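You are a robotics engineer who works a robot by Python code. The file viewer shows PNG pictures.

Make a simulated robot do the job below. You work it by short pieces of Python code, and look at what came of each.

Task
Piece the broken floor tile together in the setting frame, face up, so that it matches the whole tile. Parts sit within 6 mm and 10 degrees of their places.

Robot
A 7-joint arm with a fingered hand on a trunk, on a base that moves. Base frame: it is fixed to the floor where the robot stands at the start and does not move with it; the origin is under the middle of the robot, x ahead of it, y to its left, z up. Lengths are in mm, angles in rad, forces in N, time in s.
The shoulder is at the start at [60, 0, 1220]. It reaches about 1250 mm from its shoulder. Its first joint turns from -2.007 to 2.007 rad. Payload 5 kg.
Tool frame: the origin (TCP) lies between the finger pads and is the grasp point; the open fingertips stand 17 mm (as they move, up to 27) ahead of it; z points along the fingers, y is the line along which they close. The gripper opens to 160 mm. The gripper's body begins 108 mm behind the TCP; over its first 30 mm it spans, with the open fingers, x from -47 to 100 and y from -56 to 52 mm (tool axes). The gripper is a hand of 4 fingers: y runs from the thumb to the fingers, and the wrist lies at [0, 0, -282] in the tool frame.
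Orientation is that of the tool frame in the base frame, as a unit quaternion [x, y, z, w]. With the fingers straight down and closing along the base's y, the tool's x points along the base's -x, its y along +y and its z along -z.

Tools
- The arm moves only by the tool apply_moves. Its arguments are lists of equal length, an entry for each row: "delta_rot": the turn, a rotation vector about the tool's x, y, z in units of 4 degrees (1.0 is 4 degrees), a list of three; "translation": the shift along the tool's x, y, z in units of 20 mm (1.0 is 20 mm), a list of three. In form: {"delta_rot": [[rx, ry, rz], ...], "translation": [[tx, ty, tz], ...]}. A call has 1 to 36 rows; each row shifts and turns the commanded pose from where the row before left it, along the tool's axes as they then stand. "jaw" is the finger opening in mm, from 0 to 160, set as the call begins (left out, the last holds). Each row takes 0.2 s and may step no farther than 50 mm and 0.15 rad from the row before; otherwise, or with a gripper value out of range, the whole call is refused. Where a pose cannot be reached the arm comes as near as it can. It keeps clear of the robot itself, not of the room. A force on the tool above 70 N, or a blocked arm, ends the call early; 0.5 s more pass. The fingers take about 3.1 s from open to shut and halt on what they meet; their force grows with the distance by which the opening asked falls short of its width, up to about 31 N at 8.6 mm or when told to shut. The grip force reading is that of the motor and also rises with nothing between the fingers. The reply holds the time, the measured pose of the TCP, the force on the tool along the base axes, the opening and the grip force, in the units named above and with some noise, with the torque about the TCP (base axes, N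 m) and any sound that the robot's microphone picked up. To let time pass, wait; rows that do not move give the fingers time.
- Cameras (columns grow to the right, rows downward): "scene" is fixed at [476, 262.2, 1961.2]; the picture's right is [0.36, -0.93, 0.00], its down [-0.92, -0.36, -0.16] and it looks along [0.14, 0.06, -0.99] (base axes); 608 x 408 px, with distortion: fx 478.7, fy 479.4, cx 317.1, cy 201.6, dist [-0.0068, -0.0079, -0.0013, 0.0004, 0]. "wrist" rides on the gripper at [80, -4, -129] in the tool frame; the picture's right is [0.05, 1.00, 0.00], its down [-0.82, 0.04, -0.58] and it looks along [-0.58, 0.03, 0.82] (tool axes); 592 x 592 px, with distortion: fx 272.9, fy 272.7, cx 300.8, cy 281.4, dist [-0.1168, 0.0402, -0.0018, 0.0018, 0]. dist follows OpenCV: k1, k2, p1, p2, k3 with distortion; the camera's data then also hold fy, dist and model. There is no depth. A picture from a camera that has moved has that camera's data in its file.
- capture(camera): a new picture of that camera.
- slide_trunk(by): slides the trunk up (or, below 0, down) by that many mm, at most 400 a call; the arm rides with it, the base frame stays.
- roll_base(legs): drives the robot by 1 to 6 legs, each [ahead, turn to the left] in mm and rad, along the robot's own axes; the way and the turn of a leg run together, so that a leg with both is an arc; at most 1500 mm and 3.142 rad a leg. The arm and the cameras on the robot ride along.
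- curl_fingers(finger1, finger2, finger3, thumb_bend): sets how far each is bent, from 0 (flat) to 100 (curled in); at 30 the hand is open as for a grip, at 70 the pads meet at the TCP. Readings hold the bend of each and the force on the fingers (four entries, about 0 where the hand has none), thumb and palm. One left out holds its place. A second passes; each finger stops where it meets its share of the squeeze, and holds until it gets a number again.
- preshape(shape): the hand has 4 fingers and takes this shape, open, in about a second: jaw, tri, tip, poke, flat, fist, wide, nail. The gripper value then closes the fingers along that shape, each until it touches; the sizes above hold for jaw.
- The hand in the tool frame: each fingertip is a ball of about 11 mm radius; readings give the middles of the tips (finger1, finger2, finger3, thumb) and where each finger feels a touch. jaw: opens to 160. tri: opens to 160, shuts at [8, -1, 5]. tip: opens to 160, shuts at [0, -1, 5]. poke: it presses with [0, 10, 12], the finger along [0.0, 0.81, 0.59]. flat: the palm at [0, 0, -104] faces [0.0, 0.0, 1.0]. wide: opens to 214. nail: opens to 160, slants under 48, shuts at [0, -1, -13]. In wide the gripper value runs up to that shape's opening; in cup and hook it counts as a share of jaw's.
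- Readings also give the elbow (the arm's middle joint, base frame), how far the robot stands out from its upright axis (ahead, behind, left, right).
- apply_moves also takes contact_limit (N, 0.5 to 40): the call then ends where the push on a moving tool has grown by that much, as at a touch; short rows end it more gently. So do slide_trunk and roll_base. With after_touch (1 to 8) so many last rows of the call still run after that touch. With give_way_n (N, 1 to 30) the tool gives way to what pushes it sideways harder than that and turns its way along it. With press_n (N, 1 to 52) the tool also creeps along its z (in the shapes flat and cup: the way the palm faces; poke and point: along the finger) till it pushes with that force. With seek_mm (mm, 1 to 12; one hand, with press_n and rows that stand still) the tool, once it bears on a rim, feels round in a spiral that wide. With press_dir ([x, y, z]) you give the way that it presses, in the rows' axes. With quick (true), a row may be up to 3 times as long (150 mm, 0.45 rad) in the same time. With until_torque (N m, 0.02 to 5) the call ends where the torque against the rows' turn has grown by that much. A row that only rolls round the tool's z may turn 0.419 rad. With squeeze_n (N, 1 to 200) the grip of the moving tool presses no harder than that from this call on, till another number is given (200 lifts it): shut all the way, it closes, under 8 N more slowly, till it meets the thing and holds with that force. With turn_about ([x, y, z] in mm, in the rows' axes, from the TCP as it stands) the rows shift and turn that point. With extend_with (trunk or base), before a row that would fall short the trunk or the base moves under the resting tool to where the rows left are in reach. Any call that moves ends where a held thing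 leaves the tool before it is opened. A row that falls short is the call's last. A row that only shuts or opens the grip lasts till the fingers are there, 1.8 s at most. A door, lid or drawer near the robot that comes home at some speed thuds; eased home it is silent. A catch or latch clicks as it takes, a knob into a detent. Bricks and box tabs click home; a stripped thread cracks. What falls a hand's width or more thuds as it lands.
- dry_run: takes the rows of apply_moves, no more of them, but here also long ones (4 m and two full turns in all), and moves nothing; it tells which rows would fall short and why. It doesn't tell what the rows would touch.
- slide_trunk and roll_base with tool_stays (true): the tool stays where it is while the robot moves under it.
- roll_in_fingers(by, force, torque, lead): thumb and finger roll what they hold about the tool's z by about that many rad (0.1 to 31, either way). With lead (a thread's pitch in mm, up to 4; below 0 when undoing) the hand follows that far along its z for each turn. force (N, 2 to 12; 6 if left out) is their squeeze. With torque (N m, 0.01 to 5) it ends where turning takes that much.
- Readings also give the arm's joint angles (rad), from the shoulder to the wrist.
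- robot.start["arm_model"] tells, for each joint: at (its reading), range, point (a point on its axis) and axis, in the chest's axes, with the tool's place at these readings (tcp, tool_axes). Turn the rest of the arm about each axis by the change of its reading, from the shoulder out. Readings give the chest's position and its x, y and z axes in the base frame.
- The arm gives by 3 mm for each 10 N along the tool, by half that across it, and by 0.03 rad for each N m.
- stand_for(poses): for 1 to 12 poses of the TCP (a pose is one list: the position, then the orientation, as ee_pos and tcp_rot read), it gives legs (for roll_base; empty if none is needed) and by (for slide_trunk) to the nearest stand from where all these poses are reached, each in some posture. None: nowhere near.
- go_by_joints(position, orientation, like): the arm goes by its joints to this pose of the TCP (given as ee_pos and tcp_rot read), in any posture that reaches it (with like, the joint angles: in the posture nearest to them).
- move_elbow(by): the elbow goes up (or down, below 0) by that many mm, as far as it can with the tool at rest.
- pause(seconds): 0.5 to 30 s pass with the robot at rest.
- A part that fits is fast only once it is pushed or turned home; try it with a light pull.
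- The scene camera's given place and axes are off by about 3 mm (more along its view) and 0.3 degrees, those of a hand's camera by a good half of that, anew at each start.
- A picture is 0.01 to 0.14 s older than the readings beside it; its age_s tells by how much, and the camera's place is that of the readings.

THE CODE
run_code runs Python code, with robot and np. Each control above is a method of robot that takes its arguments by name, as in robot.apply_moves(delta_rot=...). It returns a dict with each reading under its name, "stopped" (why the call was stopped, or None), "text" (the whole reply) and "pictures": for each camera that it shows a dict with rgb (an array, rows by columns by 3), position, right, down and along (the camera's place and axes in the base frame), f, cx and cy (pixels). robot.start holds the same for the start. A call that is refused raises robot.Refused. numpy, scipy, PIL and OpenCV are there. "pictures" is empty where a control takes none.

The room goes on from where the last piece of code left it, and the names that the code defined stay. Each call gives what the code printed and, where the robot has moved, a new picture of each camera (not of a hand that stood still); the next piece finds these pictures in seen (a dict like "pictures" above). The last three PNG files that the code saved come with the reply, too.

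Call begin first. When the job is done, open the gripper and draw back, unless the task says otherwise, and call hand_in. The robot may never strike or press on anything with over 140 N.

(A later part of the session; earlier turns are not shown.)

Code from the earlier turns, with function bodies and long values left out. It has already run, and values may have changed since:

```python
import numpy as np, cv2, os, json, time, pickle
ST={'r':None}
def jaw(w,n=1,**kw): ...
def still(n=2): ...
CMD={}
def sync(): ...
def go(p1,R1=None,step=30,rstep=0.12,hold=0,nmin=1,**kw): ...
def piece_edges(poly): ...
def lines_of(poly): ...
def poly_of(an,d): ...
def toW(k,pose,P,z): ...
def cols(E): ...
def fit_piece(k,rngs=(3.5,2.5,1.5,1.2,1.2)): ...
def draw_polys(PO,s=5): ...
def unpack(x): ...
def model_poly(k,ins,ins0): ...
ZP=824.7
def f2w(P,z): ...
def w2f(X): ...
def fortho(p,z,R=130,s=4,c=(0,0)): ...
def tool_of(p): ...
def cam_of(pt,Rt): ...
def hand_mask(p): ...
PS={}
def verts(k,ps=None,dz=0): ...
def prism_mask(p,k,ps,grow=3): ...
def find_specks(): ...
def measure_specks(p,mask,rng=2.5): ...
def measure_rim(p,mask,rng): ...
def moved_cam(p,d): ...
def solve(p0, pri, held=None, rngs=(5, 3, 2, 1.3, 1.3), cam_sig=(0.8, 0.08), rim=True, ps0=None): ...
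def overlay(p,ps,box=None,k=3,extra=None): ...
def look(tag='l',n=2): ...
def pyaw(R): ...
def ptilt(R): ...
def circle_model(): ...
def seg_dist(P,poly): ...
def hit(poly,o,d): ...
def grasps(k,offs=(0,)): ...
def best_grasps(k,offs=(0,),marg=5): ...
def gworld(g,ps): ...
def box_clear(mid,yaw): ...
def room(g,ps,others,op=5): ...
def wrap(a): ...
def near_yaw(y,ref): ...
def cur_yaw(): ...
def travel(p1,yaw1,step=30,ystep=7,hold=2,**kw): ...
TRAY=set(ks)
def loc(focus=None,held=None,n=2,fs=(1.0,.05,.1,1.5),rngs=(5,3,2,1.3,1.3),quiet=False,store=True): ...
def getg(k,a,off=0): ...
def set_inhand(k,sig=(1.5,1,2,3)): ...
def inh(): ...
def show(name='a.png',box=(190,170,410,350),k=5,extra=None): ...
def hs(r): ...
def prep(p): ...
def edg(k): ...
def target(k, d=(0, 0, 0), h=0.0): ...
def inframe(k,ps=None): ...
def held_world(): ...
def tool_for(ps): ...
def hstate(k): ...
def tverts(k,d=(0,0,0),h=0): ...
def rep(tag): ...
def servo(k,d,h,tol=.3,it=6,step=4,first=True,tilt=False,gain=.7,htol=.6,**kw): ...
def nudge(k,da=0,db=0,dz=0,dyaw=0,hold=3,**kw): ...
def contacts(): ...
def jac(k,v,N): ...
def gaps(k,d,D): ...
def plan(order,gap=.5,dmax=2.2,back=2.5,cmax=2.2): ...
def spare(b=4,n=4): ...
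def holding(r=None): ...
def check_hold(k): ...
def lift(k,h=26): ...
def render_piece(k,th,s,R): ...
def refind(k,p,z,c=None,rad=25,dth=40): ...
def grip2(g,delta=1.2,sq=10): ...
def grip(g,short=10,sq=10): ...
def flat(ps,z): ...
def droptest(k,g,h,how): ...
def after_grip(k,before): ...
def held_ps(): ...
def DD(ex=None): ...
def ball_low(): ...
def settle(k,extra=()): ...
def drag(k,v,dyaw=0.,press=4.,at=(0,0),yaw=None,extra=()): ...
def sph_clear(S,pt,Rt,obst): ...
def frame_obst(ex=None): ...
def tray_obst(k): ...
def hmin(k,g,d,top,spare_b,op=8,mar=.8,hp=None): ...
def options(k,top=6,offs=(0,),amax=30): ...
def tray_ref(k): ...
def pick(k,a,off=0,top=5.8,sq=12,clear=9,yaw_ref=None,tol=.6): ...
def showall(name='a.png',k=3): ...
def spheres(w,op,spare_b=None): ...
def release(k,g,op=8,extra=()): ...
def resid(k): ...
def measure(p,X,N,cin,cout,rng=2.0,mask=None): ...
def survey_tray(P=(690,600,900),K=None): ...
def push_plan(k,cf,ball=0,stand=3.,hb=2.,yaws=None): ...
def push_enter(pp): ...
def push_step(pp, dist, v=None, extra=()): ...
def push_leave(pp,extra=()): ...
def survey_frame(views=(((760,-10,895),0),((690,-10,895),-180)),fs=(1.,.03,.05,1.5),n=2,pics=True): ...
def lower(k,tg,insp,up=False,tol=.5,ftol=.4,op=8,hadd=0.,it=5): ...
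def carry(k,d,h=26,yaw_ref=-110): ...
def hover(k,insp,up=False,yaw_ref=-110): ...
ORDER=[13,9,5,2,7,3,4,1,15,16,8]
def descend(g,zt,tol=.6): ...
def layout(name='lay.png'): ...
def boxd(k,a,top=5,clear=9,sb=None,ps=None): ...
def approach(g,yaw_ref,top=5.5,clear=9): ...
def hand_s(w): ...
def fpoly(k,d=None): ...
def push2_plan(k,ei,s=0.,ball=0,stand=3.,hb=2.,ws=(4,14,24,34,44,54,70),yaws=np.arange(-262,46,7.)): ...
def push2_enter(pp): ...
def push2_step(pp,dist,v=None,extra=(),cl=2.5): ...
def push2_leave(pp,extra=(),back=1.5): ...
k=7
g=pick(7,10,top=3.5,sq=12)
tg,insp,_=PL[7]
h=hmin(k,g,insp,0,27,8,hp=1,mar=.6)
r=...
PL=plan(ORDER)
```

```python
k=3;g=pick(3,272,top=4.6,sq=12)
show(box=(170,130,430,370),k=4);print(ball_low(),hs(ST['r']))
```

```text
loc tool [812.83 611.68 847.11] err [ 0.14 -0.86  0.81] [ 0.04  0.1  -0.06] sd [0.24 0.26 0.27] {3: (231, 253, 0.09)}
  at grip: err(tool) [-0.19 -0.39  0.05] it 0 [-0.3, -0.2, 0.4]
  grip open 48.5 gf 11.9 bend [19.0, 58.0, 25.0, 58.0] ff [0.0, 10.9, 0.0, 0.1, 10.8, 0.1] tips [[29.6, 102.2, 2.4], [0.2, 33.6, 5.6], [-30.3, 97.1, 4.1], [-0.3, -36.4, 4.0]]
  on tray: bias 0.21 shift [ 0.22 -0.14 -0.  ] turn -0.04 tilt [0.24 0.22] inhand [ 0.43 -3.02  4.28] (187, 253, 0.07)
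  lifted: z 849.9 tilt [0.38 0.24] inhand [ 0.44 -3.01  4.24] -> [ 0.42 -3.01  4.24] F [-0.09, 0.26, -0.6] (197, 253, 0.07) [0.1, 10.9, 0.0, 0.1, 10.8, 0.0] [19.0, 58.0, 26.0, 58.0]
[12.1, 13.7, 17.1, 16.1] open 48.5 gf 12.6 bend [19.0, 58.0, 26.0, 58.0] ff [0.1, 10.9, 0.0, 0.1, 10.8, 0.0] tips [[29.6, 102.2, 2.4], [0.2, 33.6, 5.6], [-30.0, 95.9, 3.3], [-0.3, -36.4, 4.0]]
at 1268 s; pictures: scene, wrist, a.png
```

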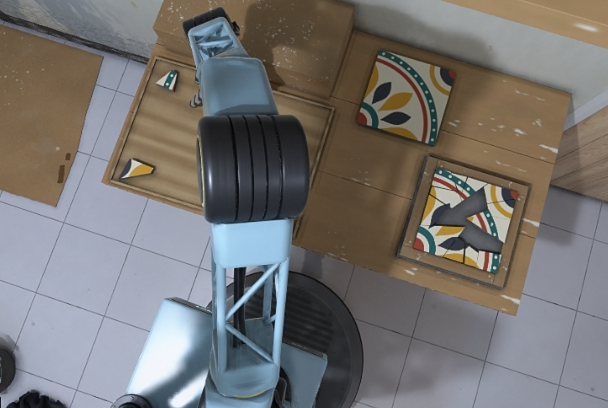

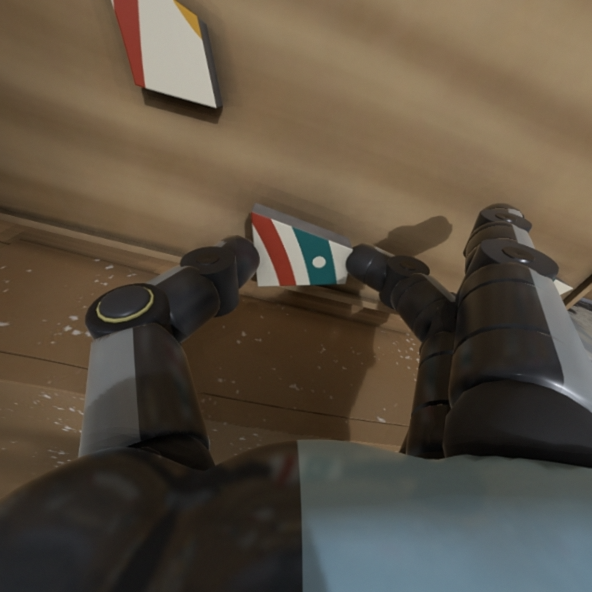

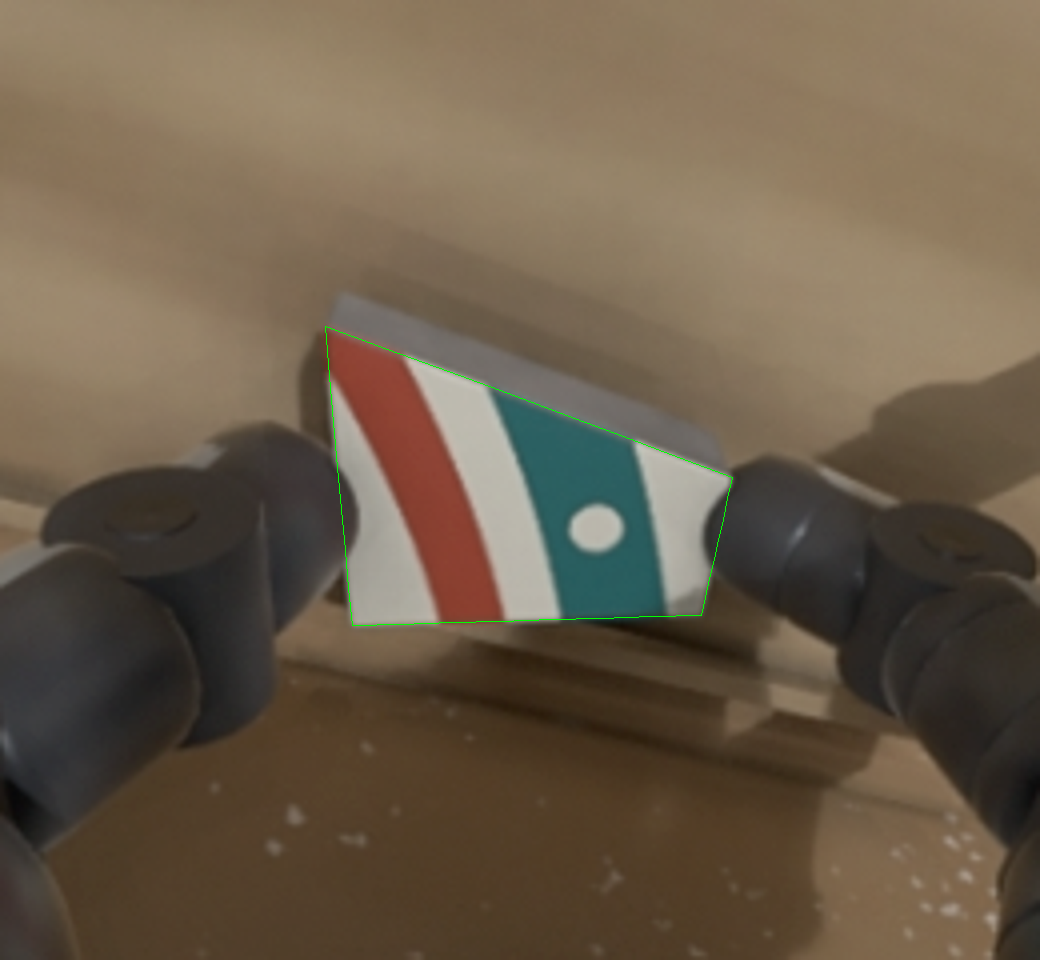

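```python
tg,insp,_=PL[3]
hover(3,insp,yaw_ref=-174)
lower(3,np.array([.1,-.3,0]),insp,hadd=.6,ftol=.45,op=7)
show(box=(170,130,430,370),k=4)
```

```text
held 3: d [ 0.36  1.59 -0.08] h 35.33 tilt [-0.84 -0.38] inhand [ 0.39 -2.96  4.36] [0.377, 0.579, -0.415, 1.927, 0.356, 0.703, 0.483]
   held 3: d [-0.45  0.85 -0.09] h 26.08 tilt [-0.81 -0.23] inhand [ 0.42 -2.96  4.34] F [-0.11, -0.12, -0.9] 
   held 3: d [ 0.17  0.61 -0.11] h 20.10 tilt [-0.09 -0.01] inhand [ 0.42 -2.96  4.32] F [-0.39, -0.17, -0.87] 
   held 3: d [-0.08  1.62 -0.1 ] h 18.71 tilt [-0.1  -0.03] inhand [ 0.42 -2.96  4.33] F [-0.11, -0.21, -0.75] 
  lowering to h 4.85 4.85 gaps {7: [2.8, 2.6], 11: [3.9, 3.8], 12: [2.2, 1.8], 'w+0-1': [2.7, 2.6]}
   held 3: d [ 2.32  0.61 -0.19] h 4.18 tilt [-0.02 -0.49] inhand [ 0.42 -2.95  4.32] F [-0.12, 0.0, -0.51] 
   held 3: d [ 0.14 -0.18 -0.24] h 4.53 tilt [-0.61 -0.16] inhand [ 0.51 -2.98  4.27] F [0.04, -0.05, -0.91] 
  ready: gaps {7: [2.0, 1.8], 11: [3.2, 3.1], 12: [2.3, 1.8], 'w+0-1': [0.9, 0.8]} low [6.8, 8.3, 10.4, 11.1]
at 1296 s; pictures: scene, wrist, a.png
```

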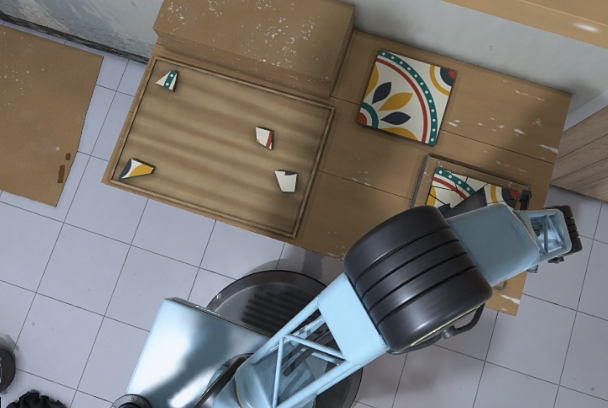

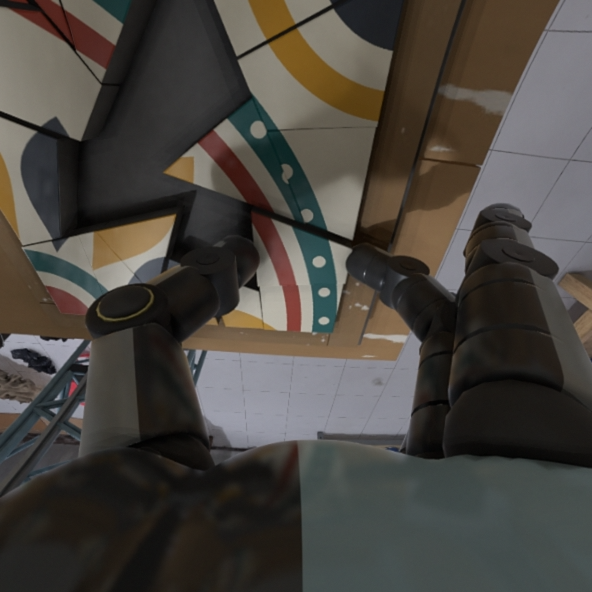

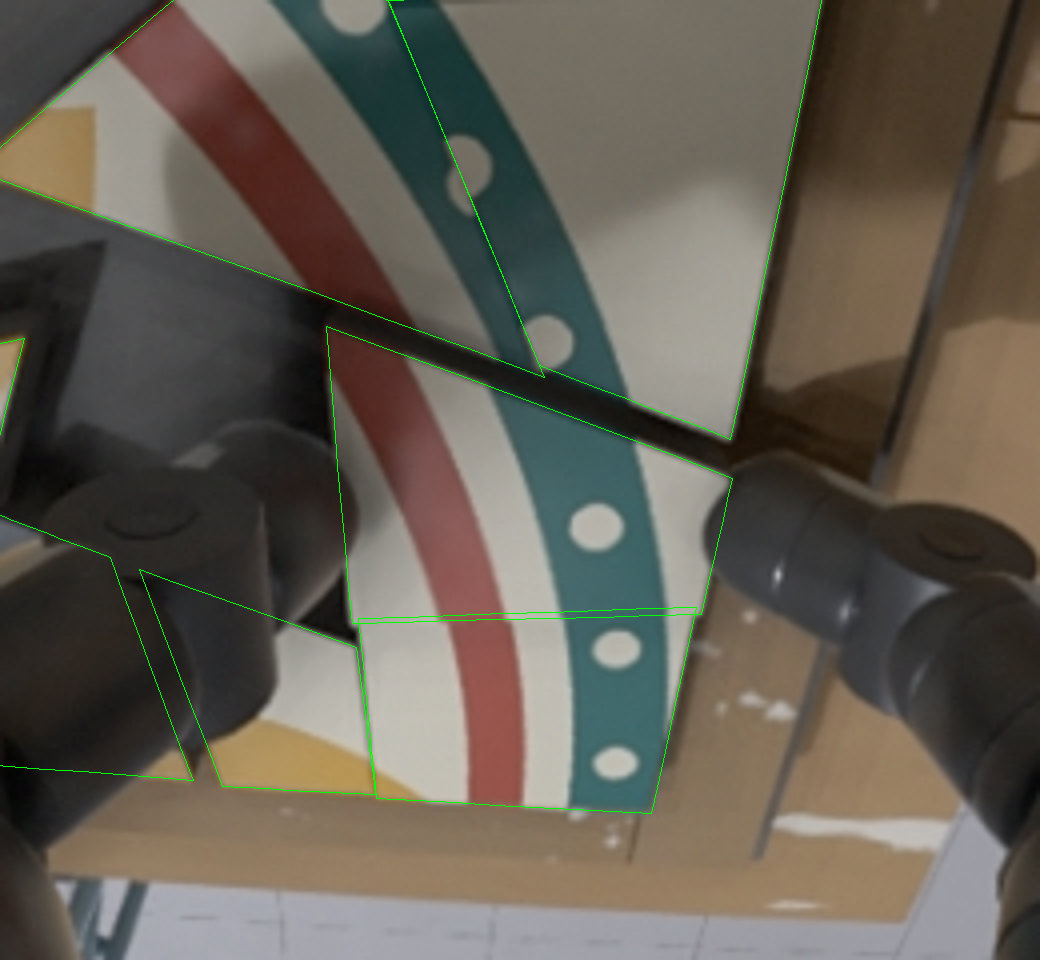

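```python
release(3,g,op=7,extra=[7,12])
survey_frame(views=(((690,-10,895),-180),((770,-10,895),0)))
PL=plan(ORDER)
for j in PL: print(j,[np.round(x,2) for x in PL[j]],gaps(j,PL[j][1],DD(j)))
```

```text
released 3 at [ 0.14 -0.18 -0.24] h 4.5 -> [ 0.37 -0.1   0.51] (228, 253, 0.14) (free fit h -0.24 tilt [-0.6 -0.9]) gaps {7: [1.9, 2.1], 11: [2.6, 2.9], 12: [2.2, 2.4], 'w+0-1': [0.8, 1.0]}
20: [ 0.92 -0.79  0.27] spread [0.05 0.05 0.1 ] n2 | 14: [ 0.87 -0.44 -0.21] spread [0.01 0.02 0.06] n2 | 11: [ 2.16 -0.01 -0.03] spread [0.06 0.02 0.03] n2 | 17: [-0.59  1.17 -0.02] spread [0.05 0.05 0.05] n2 | 6: [-0.51 -0.27  0.36] spread [0.02 0.08 0.01] n2 | 19: [0.47 0.04 2.84] spread [0.03 0.09 0.03] n2 | 10: [ 1.22  0.82 -0.06] spread [0.02 0.08 0.08] n2 | 18: [ 1.12 -0.67 -0.09] spread [0.01 0.08 0.02] n2 | 12: [-0.49 -0.49  0.2 ] spread [0.03 0.13 0.02] n2 | 13: [-0.74  2.45  0.06] spread [0.08 0.08 0.18] n2 | 9: [-1.33  3.73 -0.06] spread [0.05 0.11 0.1 ] n2 | 4: [ 0.81 -1.27  0.66] spread [0.02 0.1  0.09] n2 | 5: [-0.19 -1.39  1.49] spread [0.07 0.07 0.01] n2 | 2: [0.51 1.98 0.07] spread [0. 0. 0.] n1 | 7: [ 0.01 -2.58  0.15] spread [0.04 0.05 0.01] n2 | 3: [ 0.4  -0.11  0.55] spread [0.12 0.11 0.06] n2 | 
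1 [array([ 1.36, -0.56, -0.  ]), array([-0.65, -0.33, -0.  ]), np.float64(2.19)] {18: [2.2, 2.3], 7: [2.2, 2.2], 14: [2.2, 2.2], 20: [2.6, 2.4]}
15 [array([-0.34, -0.83,  0.11]), array([0.75, 0.26, 0.11]), np.float64(1.51)] {2: [2.2, 2.2], 3: [1.5, 1.9], 5: [1.5, 2.3], 7: [1.5, 1.5], 9: [3.9, 3.8], 12: [1.9, 1.9]}
16 [array([-0., -0., -0.]), array([ 0.3 , -0.91, -0.  ]), np.float64(1.51)] {4: [2.2, 2.3], 6: [1.5, 1.9], 7: [1.5, 1.6], 9: [1.8, 1.7], 13: [1.5, 1.5], 17: [1.7, 1.7]}
8 [array([-0., -0., -0.]), array([ 0.17, -1.69, -0.  ]), np.float64(2.05)] {4: [2.0, 2.4], 7: [2.0, 2.2], 18: [2.8, 2.8]}
at 1309 s; pictures: scene, wrist, a.png
```

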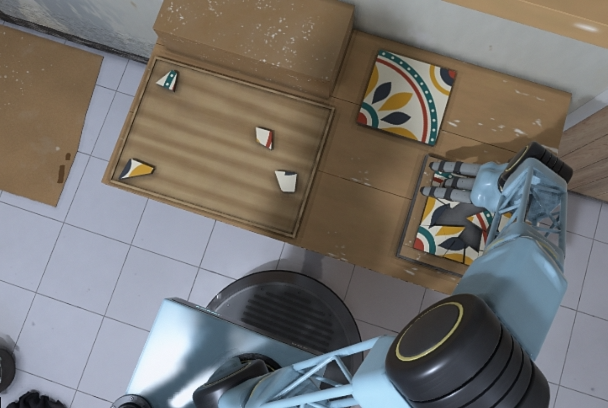

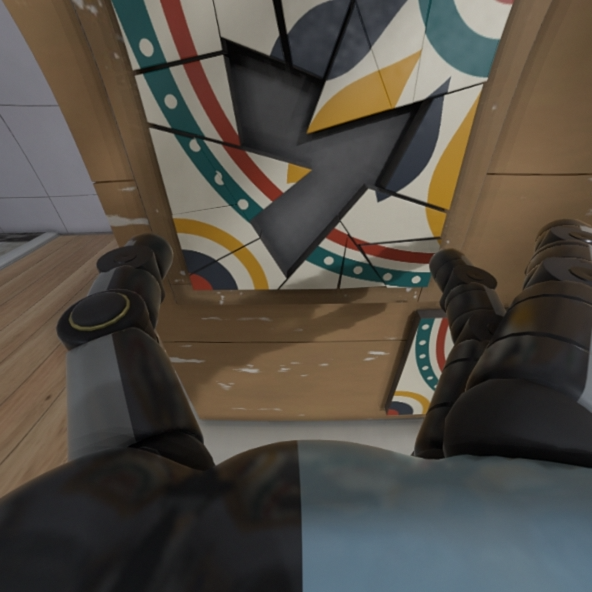

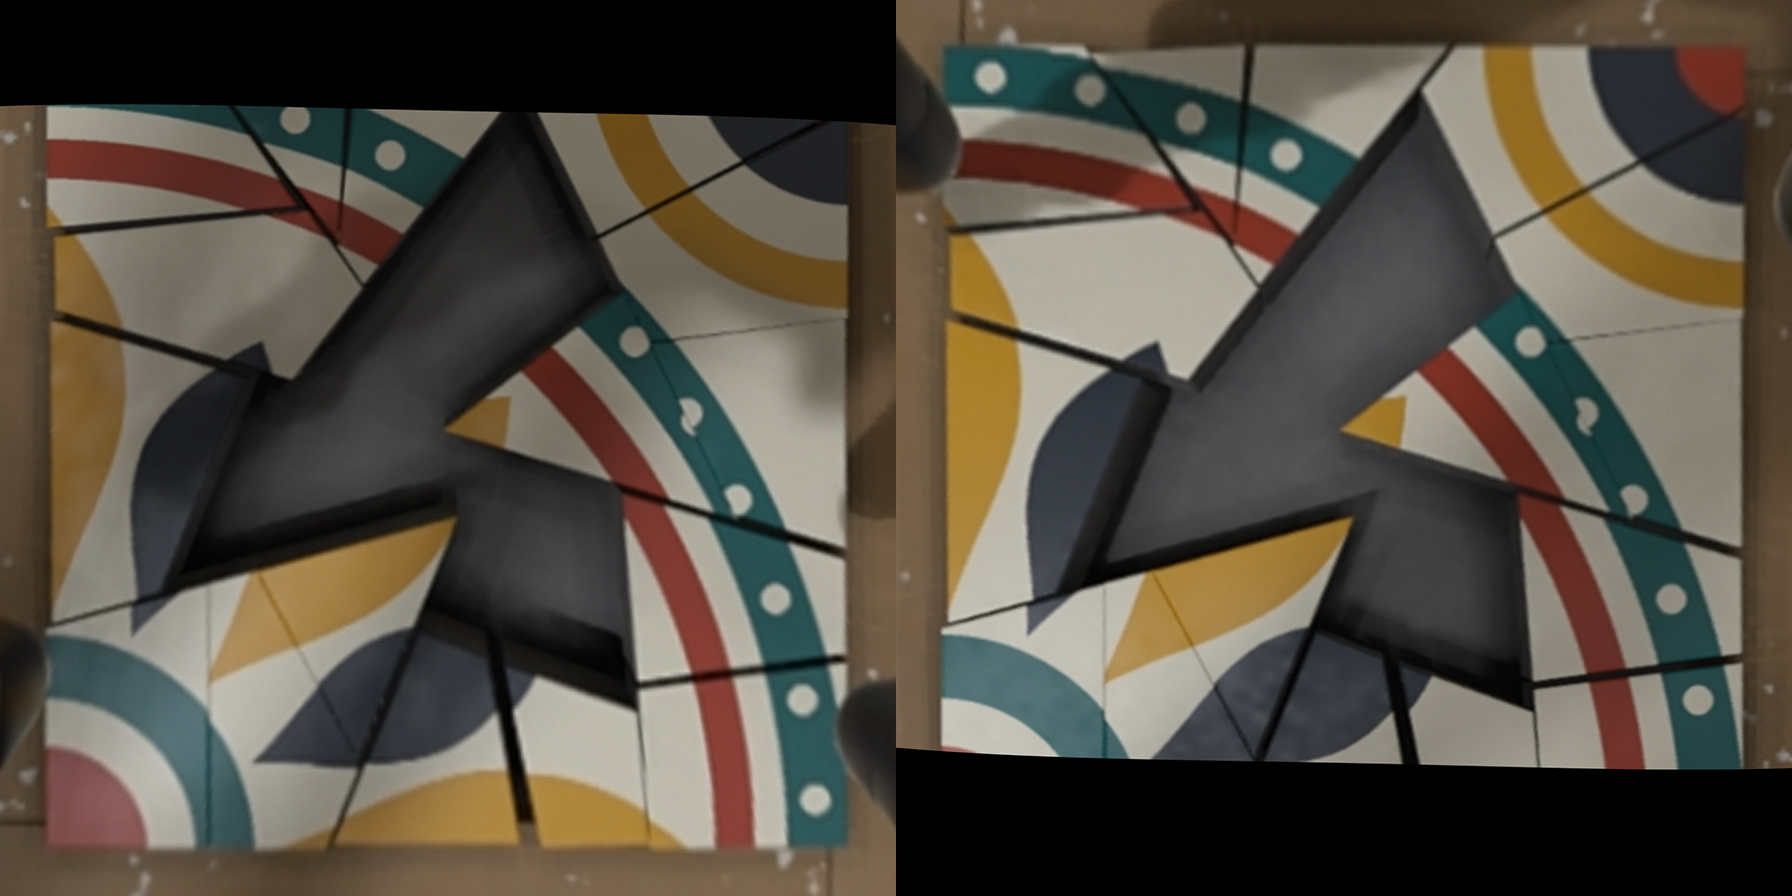

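```python
g_=getg(1,45);print(gworld(g_,PS[1])[:2],tray_ref(1))
assert gworld(g_,PS[1])[0][0]>780
k=1;g=pick(1,45,top=5.3,sq=12,clear=8)
show(box=(170,130,430,370),k=4);print(ball_low(),hs(ST['r']))
```

```text
(array([794.19906458, 794.04601073, 824.7       ]), np.float64(80.39370758244698)) -45.38897812869137
Traceback (most recent call last):
  File "code119", line 3, in <module>
    k=1;g=pick(1,45,top=5.3,sq=12,clear=8)
          ~~~~^^^^^^^^^^^^^^^^^^^^^^^^^^^^
  File "code93", line 10, in approach
    if r['stopped']: raise RuntimeError(r['text'])
                     ^^^^^^^^^^^^^^^^^^^^^^^^^^^^^
RuntimeError: time_s: 1323.2
ee_pos: [793.3, 795.7, 857.8]
tcp_rot: [-0.645, 0.764, -0.001, -0.002]
force: [-0.5, 0.0, -0.7]
wrist_torque: [0.0, -0.02, -0.04]
opening: 54.5
gripper_force: 0.0
shape: tip
bend: [2.0, 56.0, 1.0, 56.0]
finger forces: [0.0, 0.1, 0.0, 0.2, 0.6, 0.0]
fingertips: [[30.2, 123.8, -15.2], [0.1, 38.2, 6.5], [-30.6, 124.9, -15.1], [-0.1, -40.2, 3.9]]
touch: [-, -, -, [-2.8, -83.1, -51.7]]
joint angles: [-0.272, 0.892, 0.646, 1.503, -0.611, 0.96, -1.854]
elbow: [596.7, 448.4, 1377.6]
joints allow a turn about the tool's z of: [5.934, -1.396]
trunk travel left (down, up): [-445.0, 545.0]
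robot x, y, heading: [148.5, 302.8, 0.022]
stands out: [740.0, 310.0, 543.0, 350.0]
chest position: [153.5, 305.6, 1091.1]
chest axes: [[0.9997, 0.0224, 0.0], [-0.0224, 0.9997, -0.0002], [0.0, 0.0003, 1.0]]
stopped in row 4: the force on the tool changed by as much as was asked; the commanded pose now lies on the row's line, as far along as the tool got
at 1323 s; pictures: scene, wrist
```

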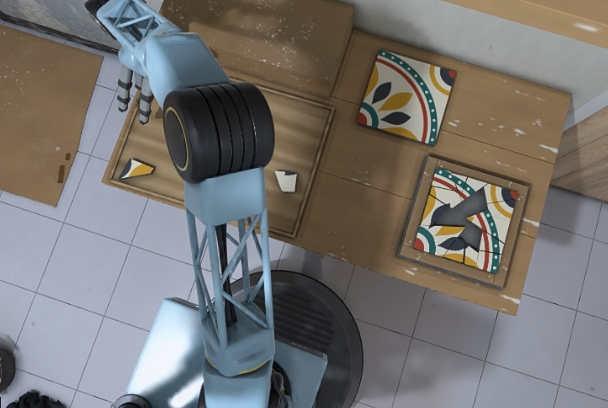

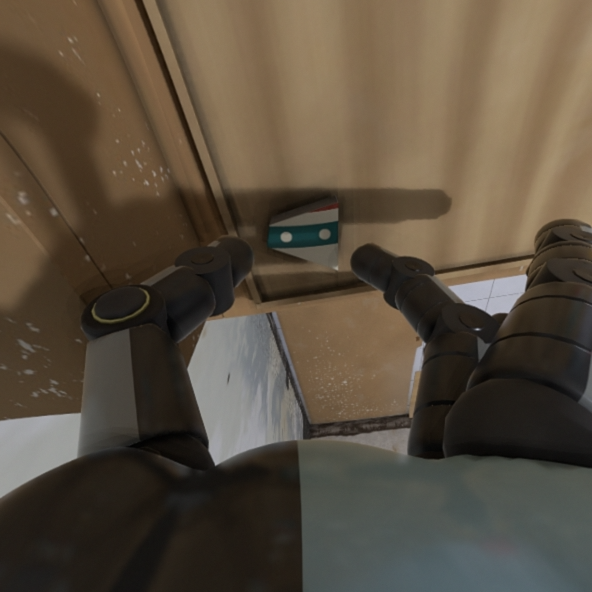

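```python
sync();go(CMD['p']+[-10,0,8],step=3,hold=1);go(CMD['p']*[1,1,0]+[-20,0,935],step=12,hold=2);print(ST['r']['force'],ST['r']['finger forces'])
print(gworld(getg(1,317),PS[1])[:2])
k=1;g=pick(1,317,top=4.,sq=12,clear=9)
show(box=(170,130,430,370),k=4);print(ball_low(),hs(ST['r']))
```

```text
[0.1, 0.1, -0.8] [0.0, 0.1, 0.0, 0.0, 0.0, 0.1]
(array([794.19877662, 795.44184155, 824.69906886]), np.float64(-6.840567013605707))
  loc tool [794.14 794.78 845.03] err [-0.59 -0.28 -0.66] [ 0.24 -0.16  0.11] sd [0.63 0.63 0.41] {1: (200, 210, 0.17)}
  at grip: err(tool) [-0.15  0.11  0.3 ] it 2 [0.1, 0.4, 0.3]
  grip open 28.7 gf 11.9 bend [26.0, 64.0, 27.0, 62.0] ff [0.0, 9.9, 0.0, 0.0, 9.9, 0.0] tips [[29.6, 96.3, 3.9], [-0.6, 23.2, 6.1], [-30.0, 95.9, 4.1], [0.5, -27.5, 3.5]]
  on tray: bias -0.49 shift [-0.71 -1.21  0.  ] turn -0.21 tilt [-0.49  1.18] inhand [ 4.66 -0.55  3.13] (164, 210, 0.09)
  lifted: z 850.8 tilt [-0.18  1.85] inhand [ 4.68 -0.54  3.1 ] -> [ 4.67 -0.53  3.09] F [-0.19, 0.36, -0.16] (175, 210, 0.08) [0.0, 9.8, 0.0, 0.0, 9.8, 0.1] [27.0, 64.0, 27.0, 62.0]
[12.6, 12.7, 13.9, 14.5] open 28.7 gf 11.8 bend [27.0, 64.0, 27.0, 62.0] ff [0.0, 9.8, 0.0, 0.0, 9.8, 0.1] tips [[29.0, 93.7, 4.7], [-0.6, 23.2, 6.1], [-30.0, 95.9, 4.1], [0.5, -27.5, 3.5]]
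at 1345 s; pictures: scene, wrist, a.png
```

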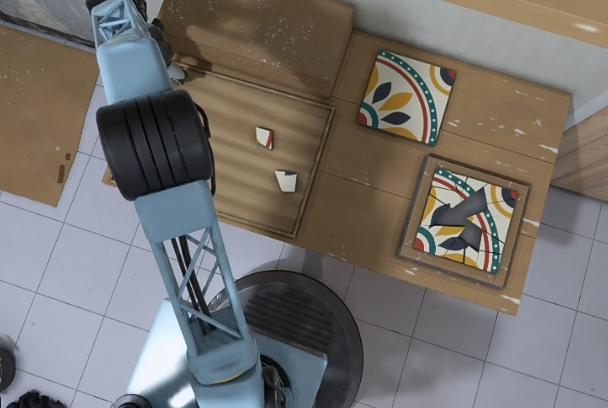

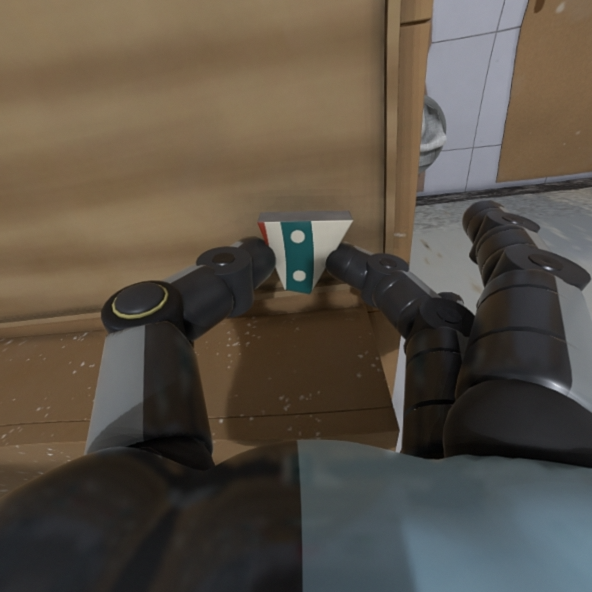

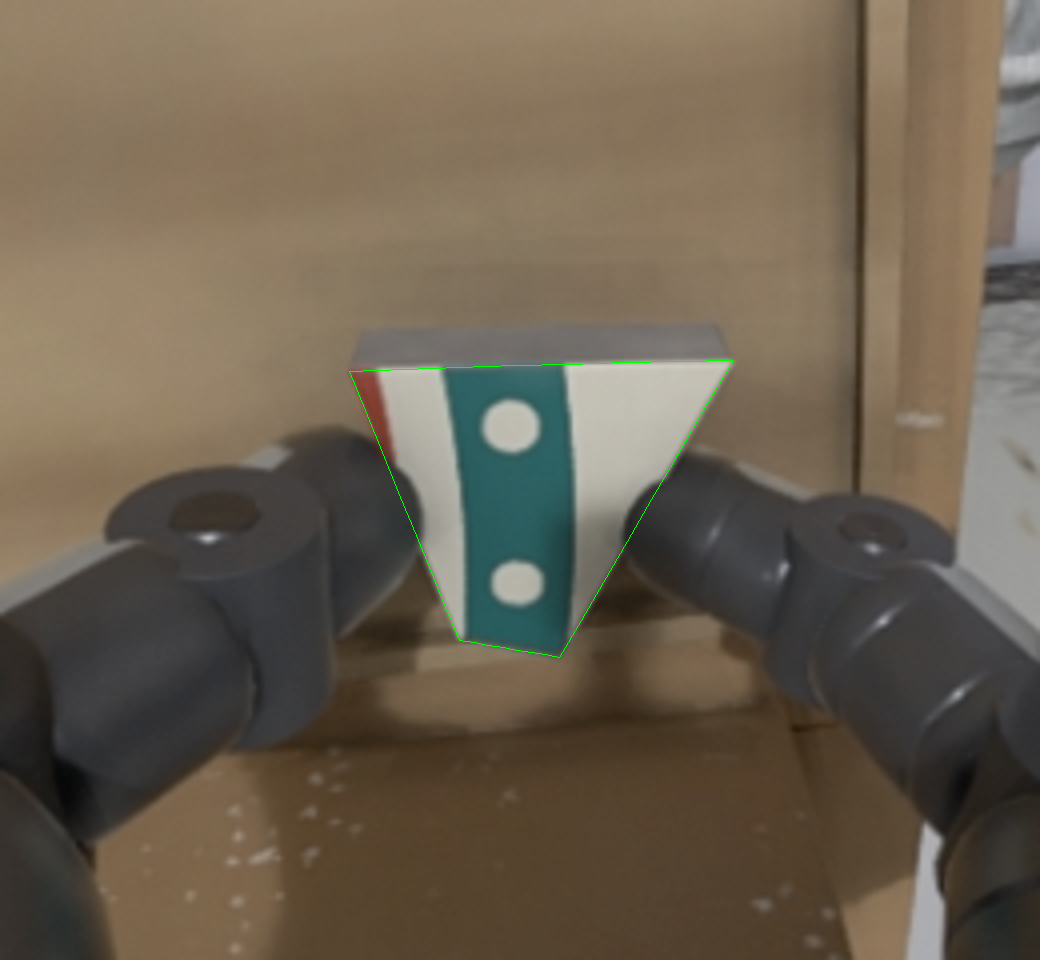

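```python
def tray_put(k,g,xy,yaw):
    travel([xy[0],xy[1],CMD['p'][2]],yaw,step=10,ystep=4,hold=2);loc(held=k,quiet=True,rngs=(7,5,3,2,1.3,1.3));check_hold(k);print(inh())
    go(CMD['p']+[0,0,ZP+6-held_world()[0][2]],step=4,hold=2);loc(held=k,quiet=True);check_hold(k);print(inh())
    r=go(CMD['p']+[0,0,ZP+1-held_world()[0][2]],step=1.5,hold=2,contact_limit=2.5);loc(held=k,quiet=True);print(inh(),r['force'],r['stopped'])
    ps=held_world();jaw(float(g['w']+9),3);still(2);PS[k]=flat(ps,ZP);TRAY.add(k)
    go(CMD['p']+[0,0,18],step=5,hold=2);loc(k,fs=(2,.03,.05,3),rngs=(7,5,3,2,1.3,1.3));print(PS[k][0],ps[0])
go(CMD['p']+[-40,-30,0],step=10,hold=1)
tray_put(1,g,(700,640),-55)
options(1,top=5.3)
```

```text
inhand t [ 4.58 -0.51  3.54] yaw 47.71 | world z 852.39 tilt [1.21 1.55]
inhand t [ 4.69 -0.51  3.35] yaw 47.75 | world z 828.96 tilt [1.26 1.6 ]
inhand t [ 4.63 -0.5   3.48] yaw 47.75 | world z 824.76 tilt [1.17 1.61] [-0.5, 0.8, 0.0] None
  loc tool [701.74 640.5  846.4 ] err [0.06 0.21 0.15] [ 0.04  0.06 -0.09] sd [0.39 0.48 0.37] {1: (203, 210, 0.16)}
[698.42494793 644.595594   824.69965744] [698.46480064 643.95949854 825.15637946]
1 a45 off0 ang8 w46 m7 yaw32->-42 | room 55.1 spare 36.7 box 99 | h(spare down) 13.5 h(up) 13.5
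1 a225 off0 ang8 w46 m7 yaw-148->139 | room 54.0 spare -3.0 box 93 | h(spare down) 13.5 h(up) 13.5
1 a137 off0 ang21 w34 m18 yaw124->50 | room 97.2 spare 84.5 box 99 | h(spare down) 13.5 h(up) 13.5
1 a317 off0 ang21 w34 m18 yaw-55->-129 | room 94.2 spare 99.0 box 56 | h(spare down) 12.8 h(up) 12.8
at 1358 s; pictures: scene, wrist
```

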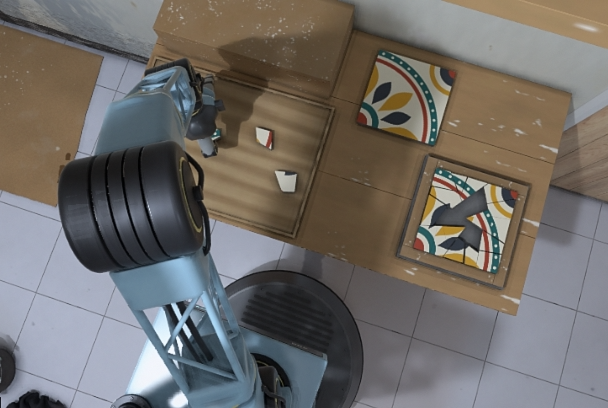

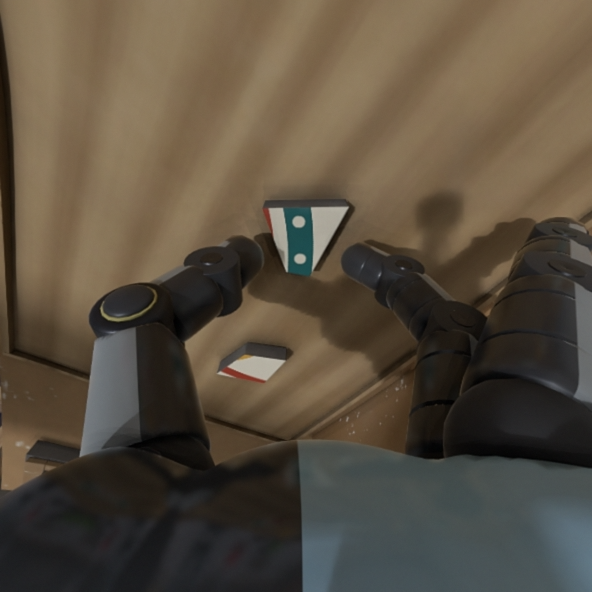

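```python
k=1;g=pick(1,45,top=5.4,sq=12)
show(box=(170,130,430,370),k=4);print(ball_low(),hs(ST['r']))
```

```text
loc tool [699.82 640.74 846.57] err [ 0.49  0.57 -0.53] [0.11 0.07 0.29] sd [0.31 0.32 0.32] {1: (198, 210, 0.14)}
  at grip: err(tool) [-0.28  0.94  0.2 ] it 1 [-0.3, -0.4, 0.7]
  grip open 41.3 gf 12.4 bend [26.0, 60.0, 27.0, 59.0] ff [0.0, 10.3, 0.0, 0.1, 10.1, 0.0] tips [[29.2, 96.0, 3.7], [-0.7, 30.9, 6.0], [-29.7, 94.8, 5.0], [-0.1, -33.7, 4.5]]
  on tray: bias 0.18 shift [ 0.07  0.14 -0.  ] turn 0.13 tilt [0.92 0.1 ] inhand [-1.29  3.18  4.77] (174, 210, 0.14)
  lifted: z 850.7 tilt [ 1.   -0.13] inhand [-1.3   3.18  4.79] -> [-1.32  3.18  4.83] F [-0.37, 0.0, -0.2] (177, 210, 0.17) [0.1, 10.2, 0.0, 0.0, 10.0, 0.0] [27.0, 60.0, 27.0, 59.0]
[13.3, 14.4, 14.6, 14.9] open 41.3 gf 12.1 bend [27.0, 60.0, 27.0, 59.0] ff [0.1, 10.2, 0.0, 0.0, 10.0, 0.0] tips [[29.3, 93.9, 5.5], [-0.7, 30.9, 6.0], [-29.7, 94.8, 5.0], [-0.1, -33.7, 4.5]]
at 1375 s; pictures: scene, wrist, a.png
```

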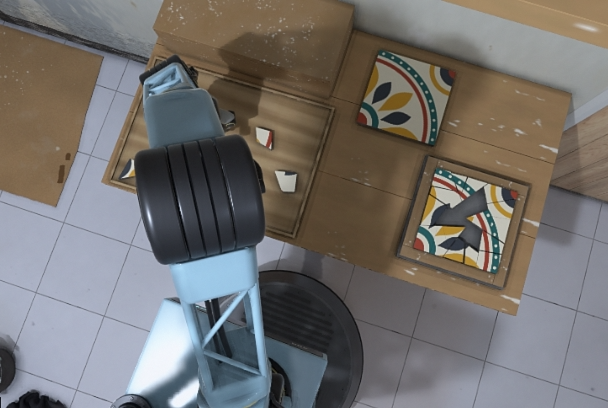

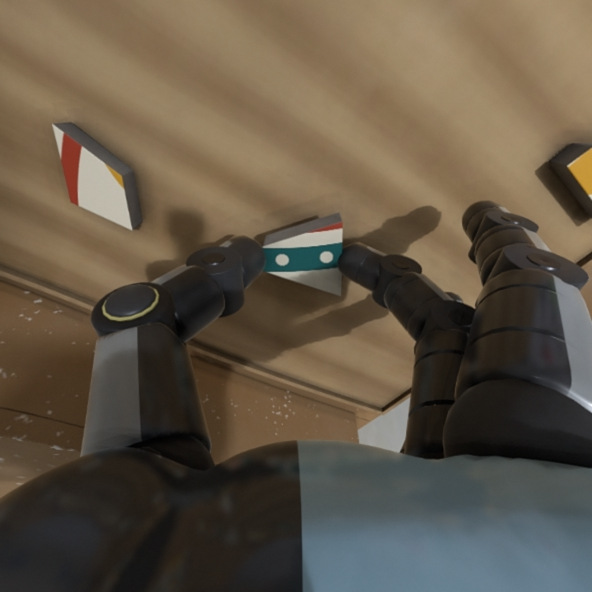

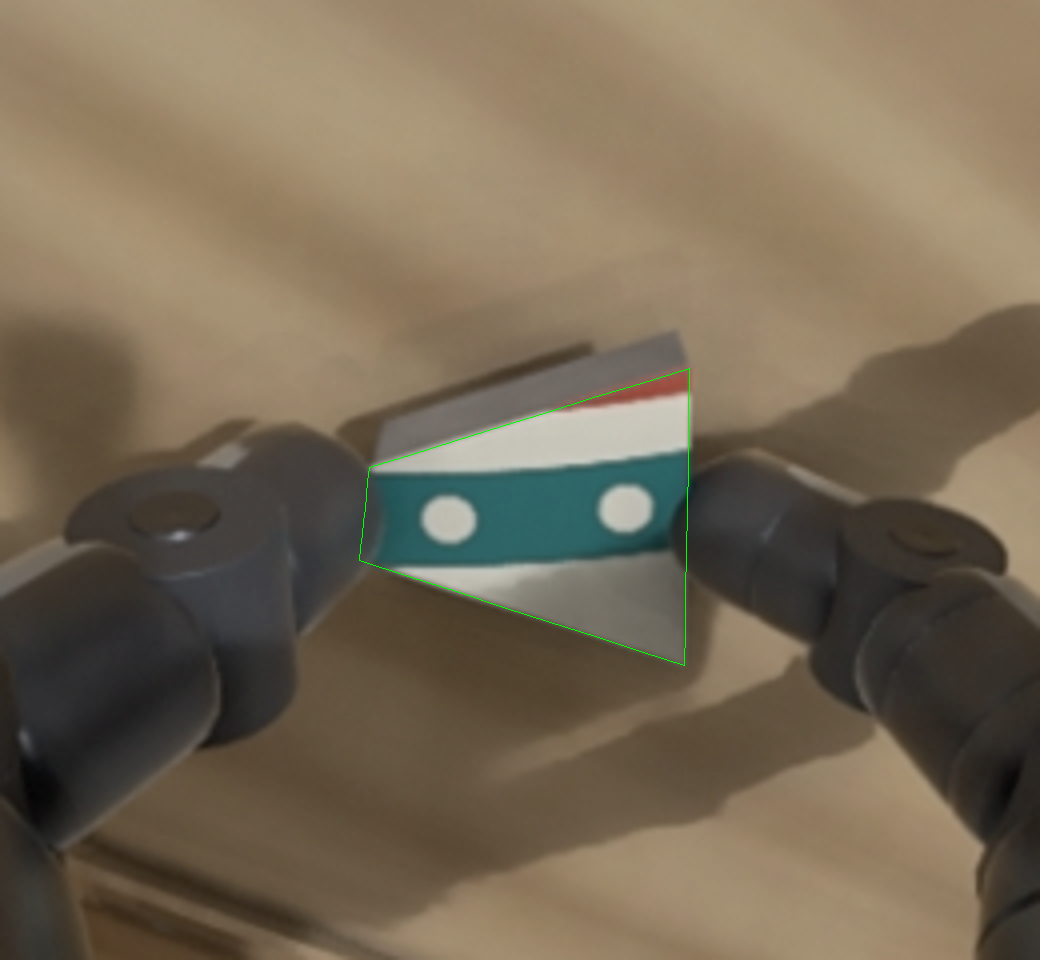

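```python
tg,insp,_=PL[1]
hover(1,insp,yaw_ref=-42)
lower(1,np.array([.4,-.45,0]),insp,hadd=.3,ftol=.5)
show(box=(170,130,430,370),k=4)
```

```text
held 1: d [-0.88 -1.42 -0.13] h 35.40 tilt [ 0.47 -1.52] inhand [-1.4   3.14  4.8 ] [0.625, 0.6, 0.098, 1.819, -0.089, 0.733, -1.297]
   held 1: d [ 0.28 -1.7   0.34] h 27.28 tilt [ 0.25 -1.3 ] inhand [-1.45  3.17  4.9 ] F [0.36, 0.29, -0.7] 
   held 1: d [-0.52 -1.22 -0.49] h 19.25 tilt [0.01 0.2 ] inhand [-1.43  3.14  4.85] F [0.18, -0.32, -0.59] 
   held 1: d [-0.82  0.39  0.47] h 18.18 tilt [-0.3  -0.37] inhand [-1.4   3.18  4.8 ] F [-0.01, 0.16, -0.53] 
   held 1: d [-0.66  0.09  0.05] h 18.67 tilt [-0.29 -0.56] inhand [-1.37  3.16  4.74] F [0.32, -0.2, -0.4] 
  lowering to h 15.05 15.05 gaps {18: [1.8, 2.0], 7: [2.5, 2.4], 14: [2.5, 2.6], 20: [3.0, 2.8]}
   held 1: d [-1.15  0.52 -0.09] h 15.27 tilt [-0.18 -0.45] inhand [-1.37  3.12  4.74] F [-0.2, -0.27, -0.66] 
   held 1: d [ 1.04 -0.67  0.  ] h 14.82 tilt [-0.44 -0.44] inhand [-1.42  3.17  4.84] F [-0.19, 0.48, -0.81] 
   held 1: d [ 0.65 -0.49  0.05] h 14.51 tilt [-0.49 -0.49] inhand [-1.42  3.16  4.82] F [-0.02, -0.07, -0.38] 
  ready: gaps {18: [1.5, 1.6], 7: [3.1, 3.1], 14: [1.4, 1.5], 20: [1.9, 1.7]} low [17.4, 17.9, 17.1, 18.5]
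at 1395 s; pictures: scene, wrist, a.png
```

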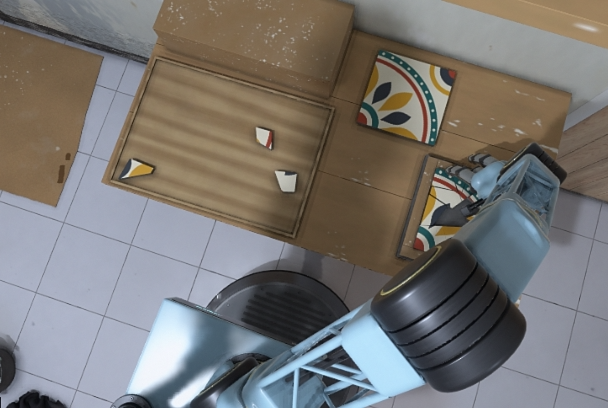

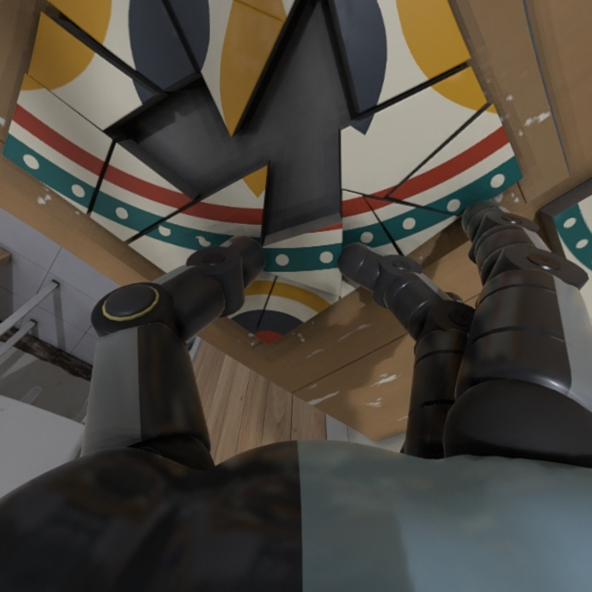

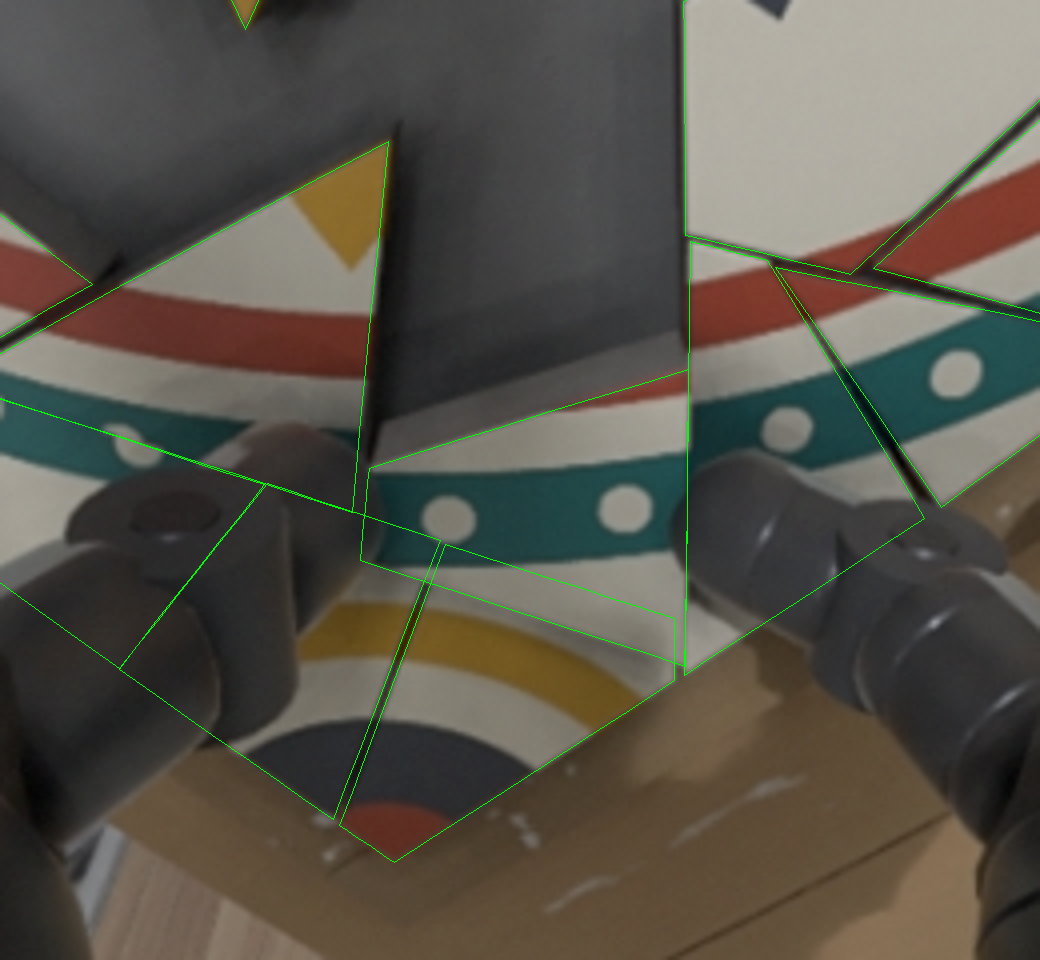

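```python
nudge(1,dz=-.6,contact_limit=2.5);gp=gaps(1,inframe(1,held_world()),DD(1));print(gp,ball_low())
if min(min(v) for v in gp.values())>.9 and min(ball_low()[:2])>16.3:
    release(1,g,op=8,extra=[7,18]);show(box=(170,130,430,370),k=4)
    PL=plan(ORDER)
    for j in PL: print(j,[np.round(x,2) for x in PL[j]],gaps(j,PL[j][1],DD(j)))
    for j in [15,16]: options(j,top=5.3)
```

```text
held 1: d [ 0.42 -0.09  0.15] h 14.32 tilt [-0.33 -0.83] inhand [-1.35  3.14  4.69] Fab [-0.1 -0.1] Fz -0.51 10.1 9.7 
{18: [1.3, 1.5], 7: [3.2, 3.2], 14: [1.9, 1.9], 20: [2.3, 2.2]} [17.1, 17.6, 16.8, 18.1]
  released 1 at [ 0.42 -0.09  0.15] h 14.3 -> [1.29 0.39 0.55] (200, 210, 0.15) (free fit h 0.18 tilt [ 0.3 -1.1]) gaps {18: [0.3, 0.8], 7: [4.1, 4.2], 14: [1.7, 1.9], 20: [2.3, 2.5]}
15 [array([-0.34, -0.83,  0.1 ]), array([0.76, 0.27, 0.1 ]), np.float64(1.52)] {2: [2.2, 2.2], 3: [1.5, 1.9], 5: [1.5, 2.4], 7: [1.5, 1.6], 9: [3.8, 3.8], 12: [1.9, 2.0]}
16 [array([-0.39,  0.16, -0.  ]), array([ 0.31, -0.92, -0.  ]), np.float64(1.52)] {4: [2.2, 2.3], 6: [1.5, 1.9], 7: [1.5, 1.6], 9: [1.8, 1.7], 13: [1.5, 1.5], 17: [1.7, 1.7]}
8 [array([-0., -0., -0.]), array([-0.25, -1.22, -0.  ]), np.float64(1.94)] {1: [1.9, 2.4], 4: [1.9, 2.3], 7: [1.9, 2.1], 18: [2.8, 2.9]}
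15 a341 off0 ang2 w49 m10 yaw108->-105 | room 41.8 spare 99.0 box 99 | h(spare down) 13.5 h(up) 13.5
15 a161 off0 ang2 w49 m10 yaw-72->75 | room 41.9 spare 3.6 box 99 | h(spare down) 13.5 h(up) 13.5
15 a81 off0 ang13 w43 m17 yaw-151->-5 | room 71.5 spare 99.0 box 99 | h(spare down) 13.5 h(up) 13.5
15 a261 off0 ang13 w43 m17 yaw28->174 | room 73.7 spare 71.0 box 99 | h(spare down) 13.5 h(up) 13.5
16 a179 off0 ang16 w37 m18 yaw105->92 | room 99.0 spare 99.0 box 99 | h(spare down) 13.2 h(up) 13.2
16 a359 off0 ang16 w37 m18 yaw-74->-87 | room 99.0 spare 99.0 box 99 | h(spare down) 13.5 h(up) 13.5
16 a89 off0 ang21 w68 m5 yaw10->-3 | room 99.0 spare 99.0 box 99 | h(spare down) 12.8 h(up) 12.8
16 a269 off0 ang21 w68 m5 yaw-170->177 | room 99.0 spare 99.0 box 99 | h(spare down) 13.5 h(up) 13.5
16 a42 off0 ang27 w44 m5 yaw-32->-45 | room 99.0 spare 99.0 box 99 | h(spare down) 13.5 h(up) 13.5
16 a222 off0 ang27 w44 m5 yaw149->136 | room 99.0 spare 99.0 box 99 | h(spare down) 13.5 h(up) 13.5
at 1400 s; pictures: scene, wrist, a.png
```

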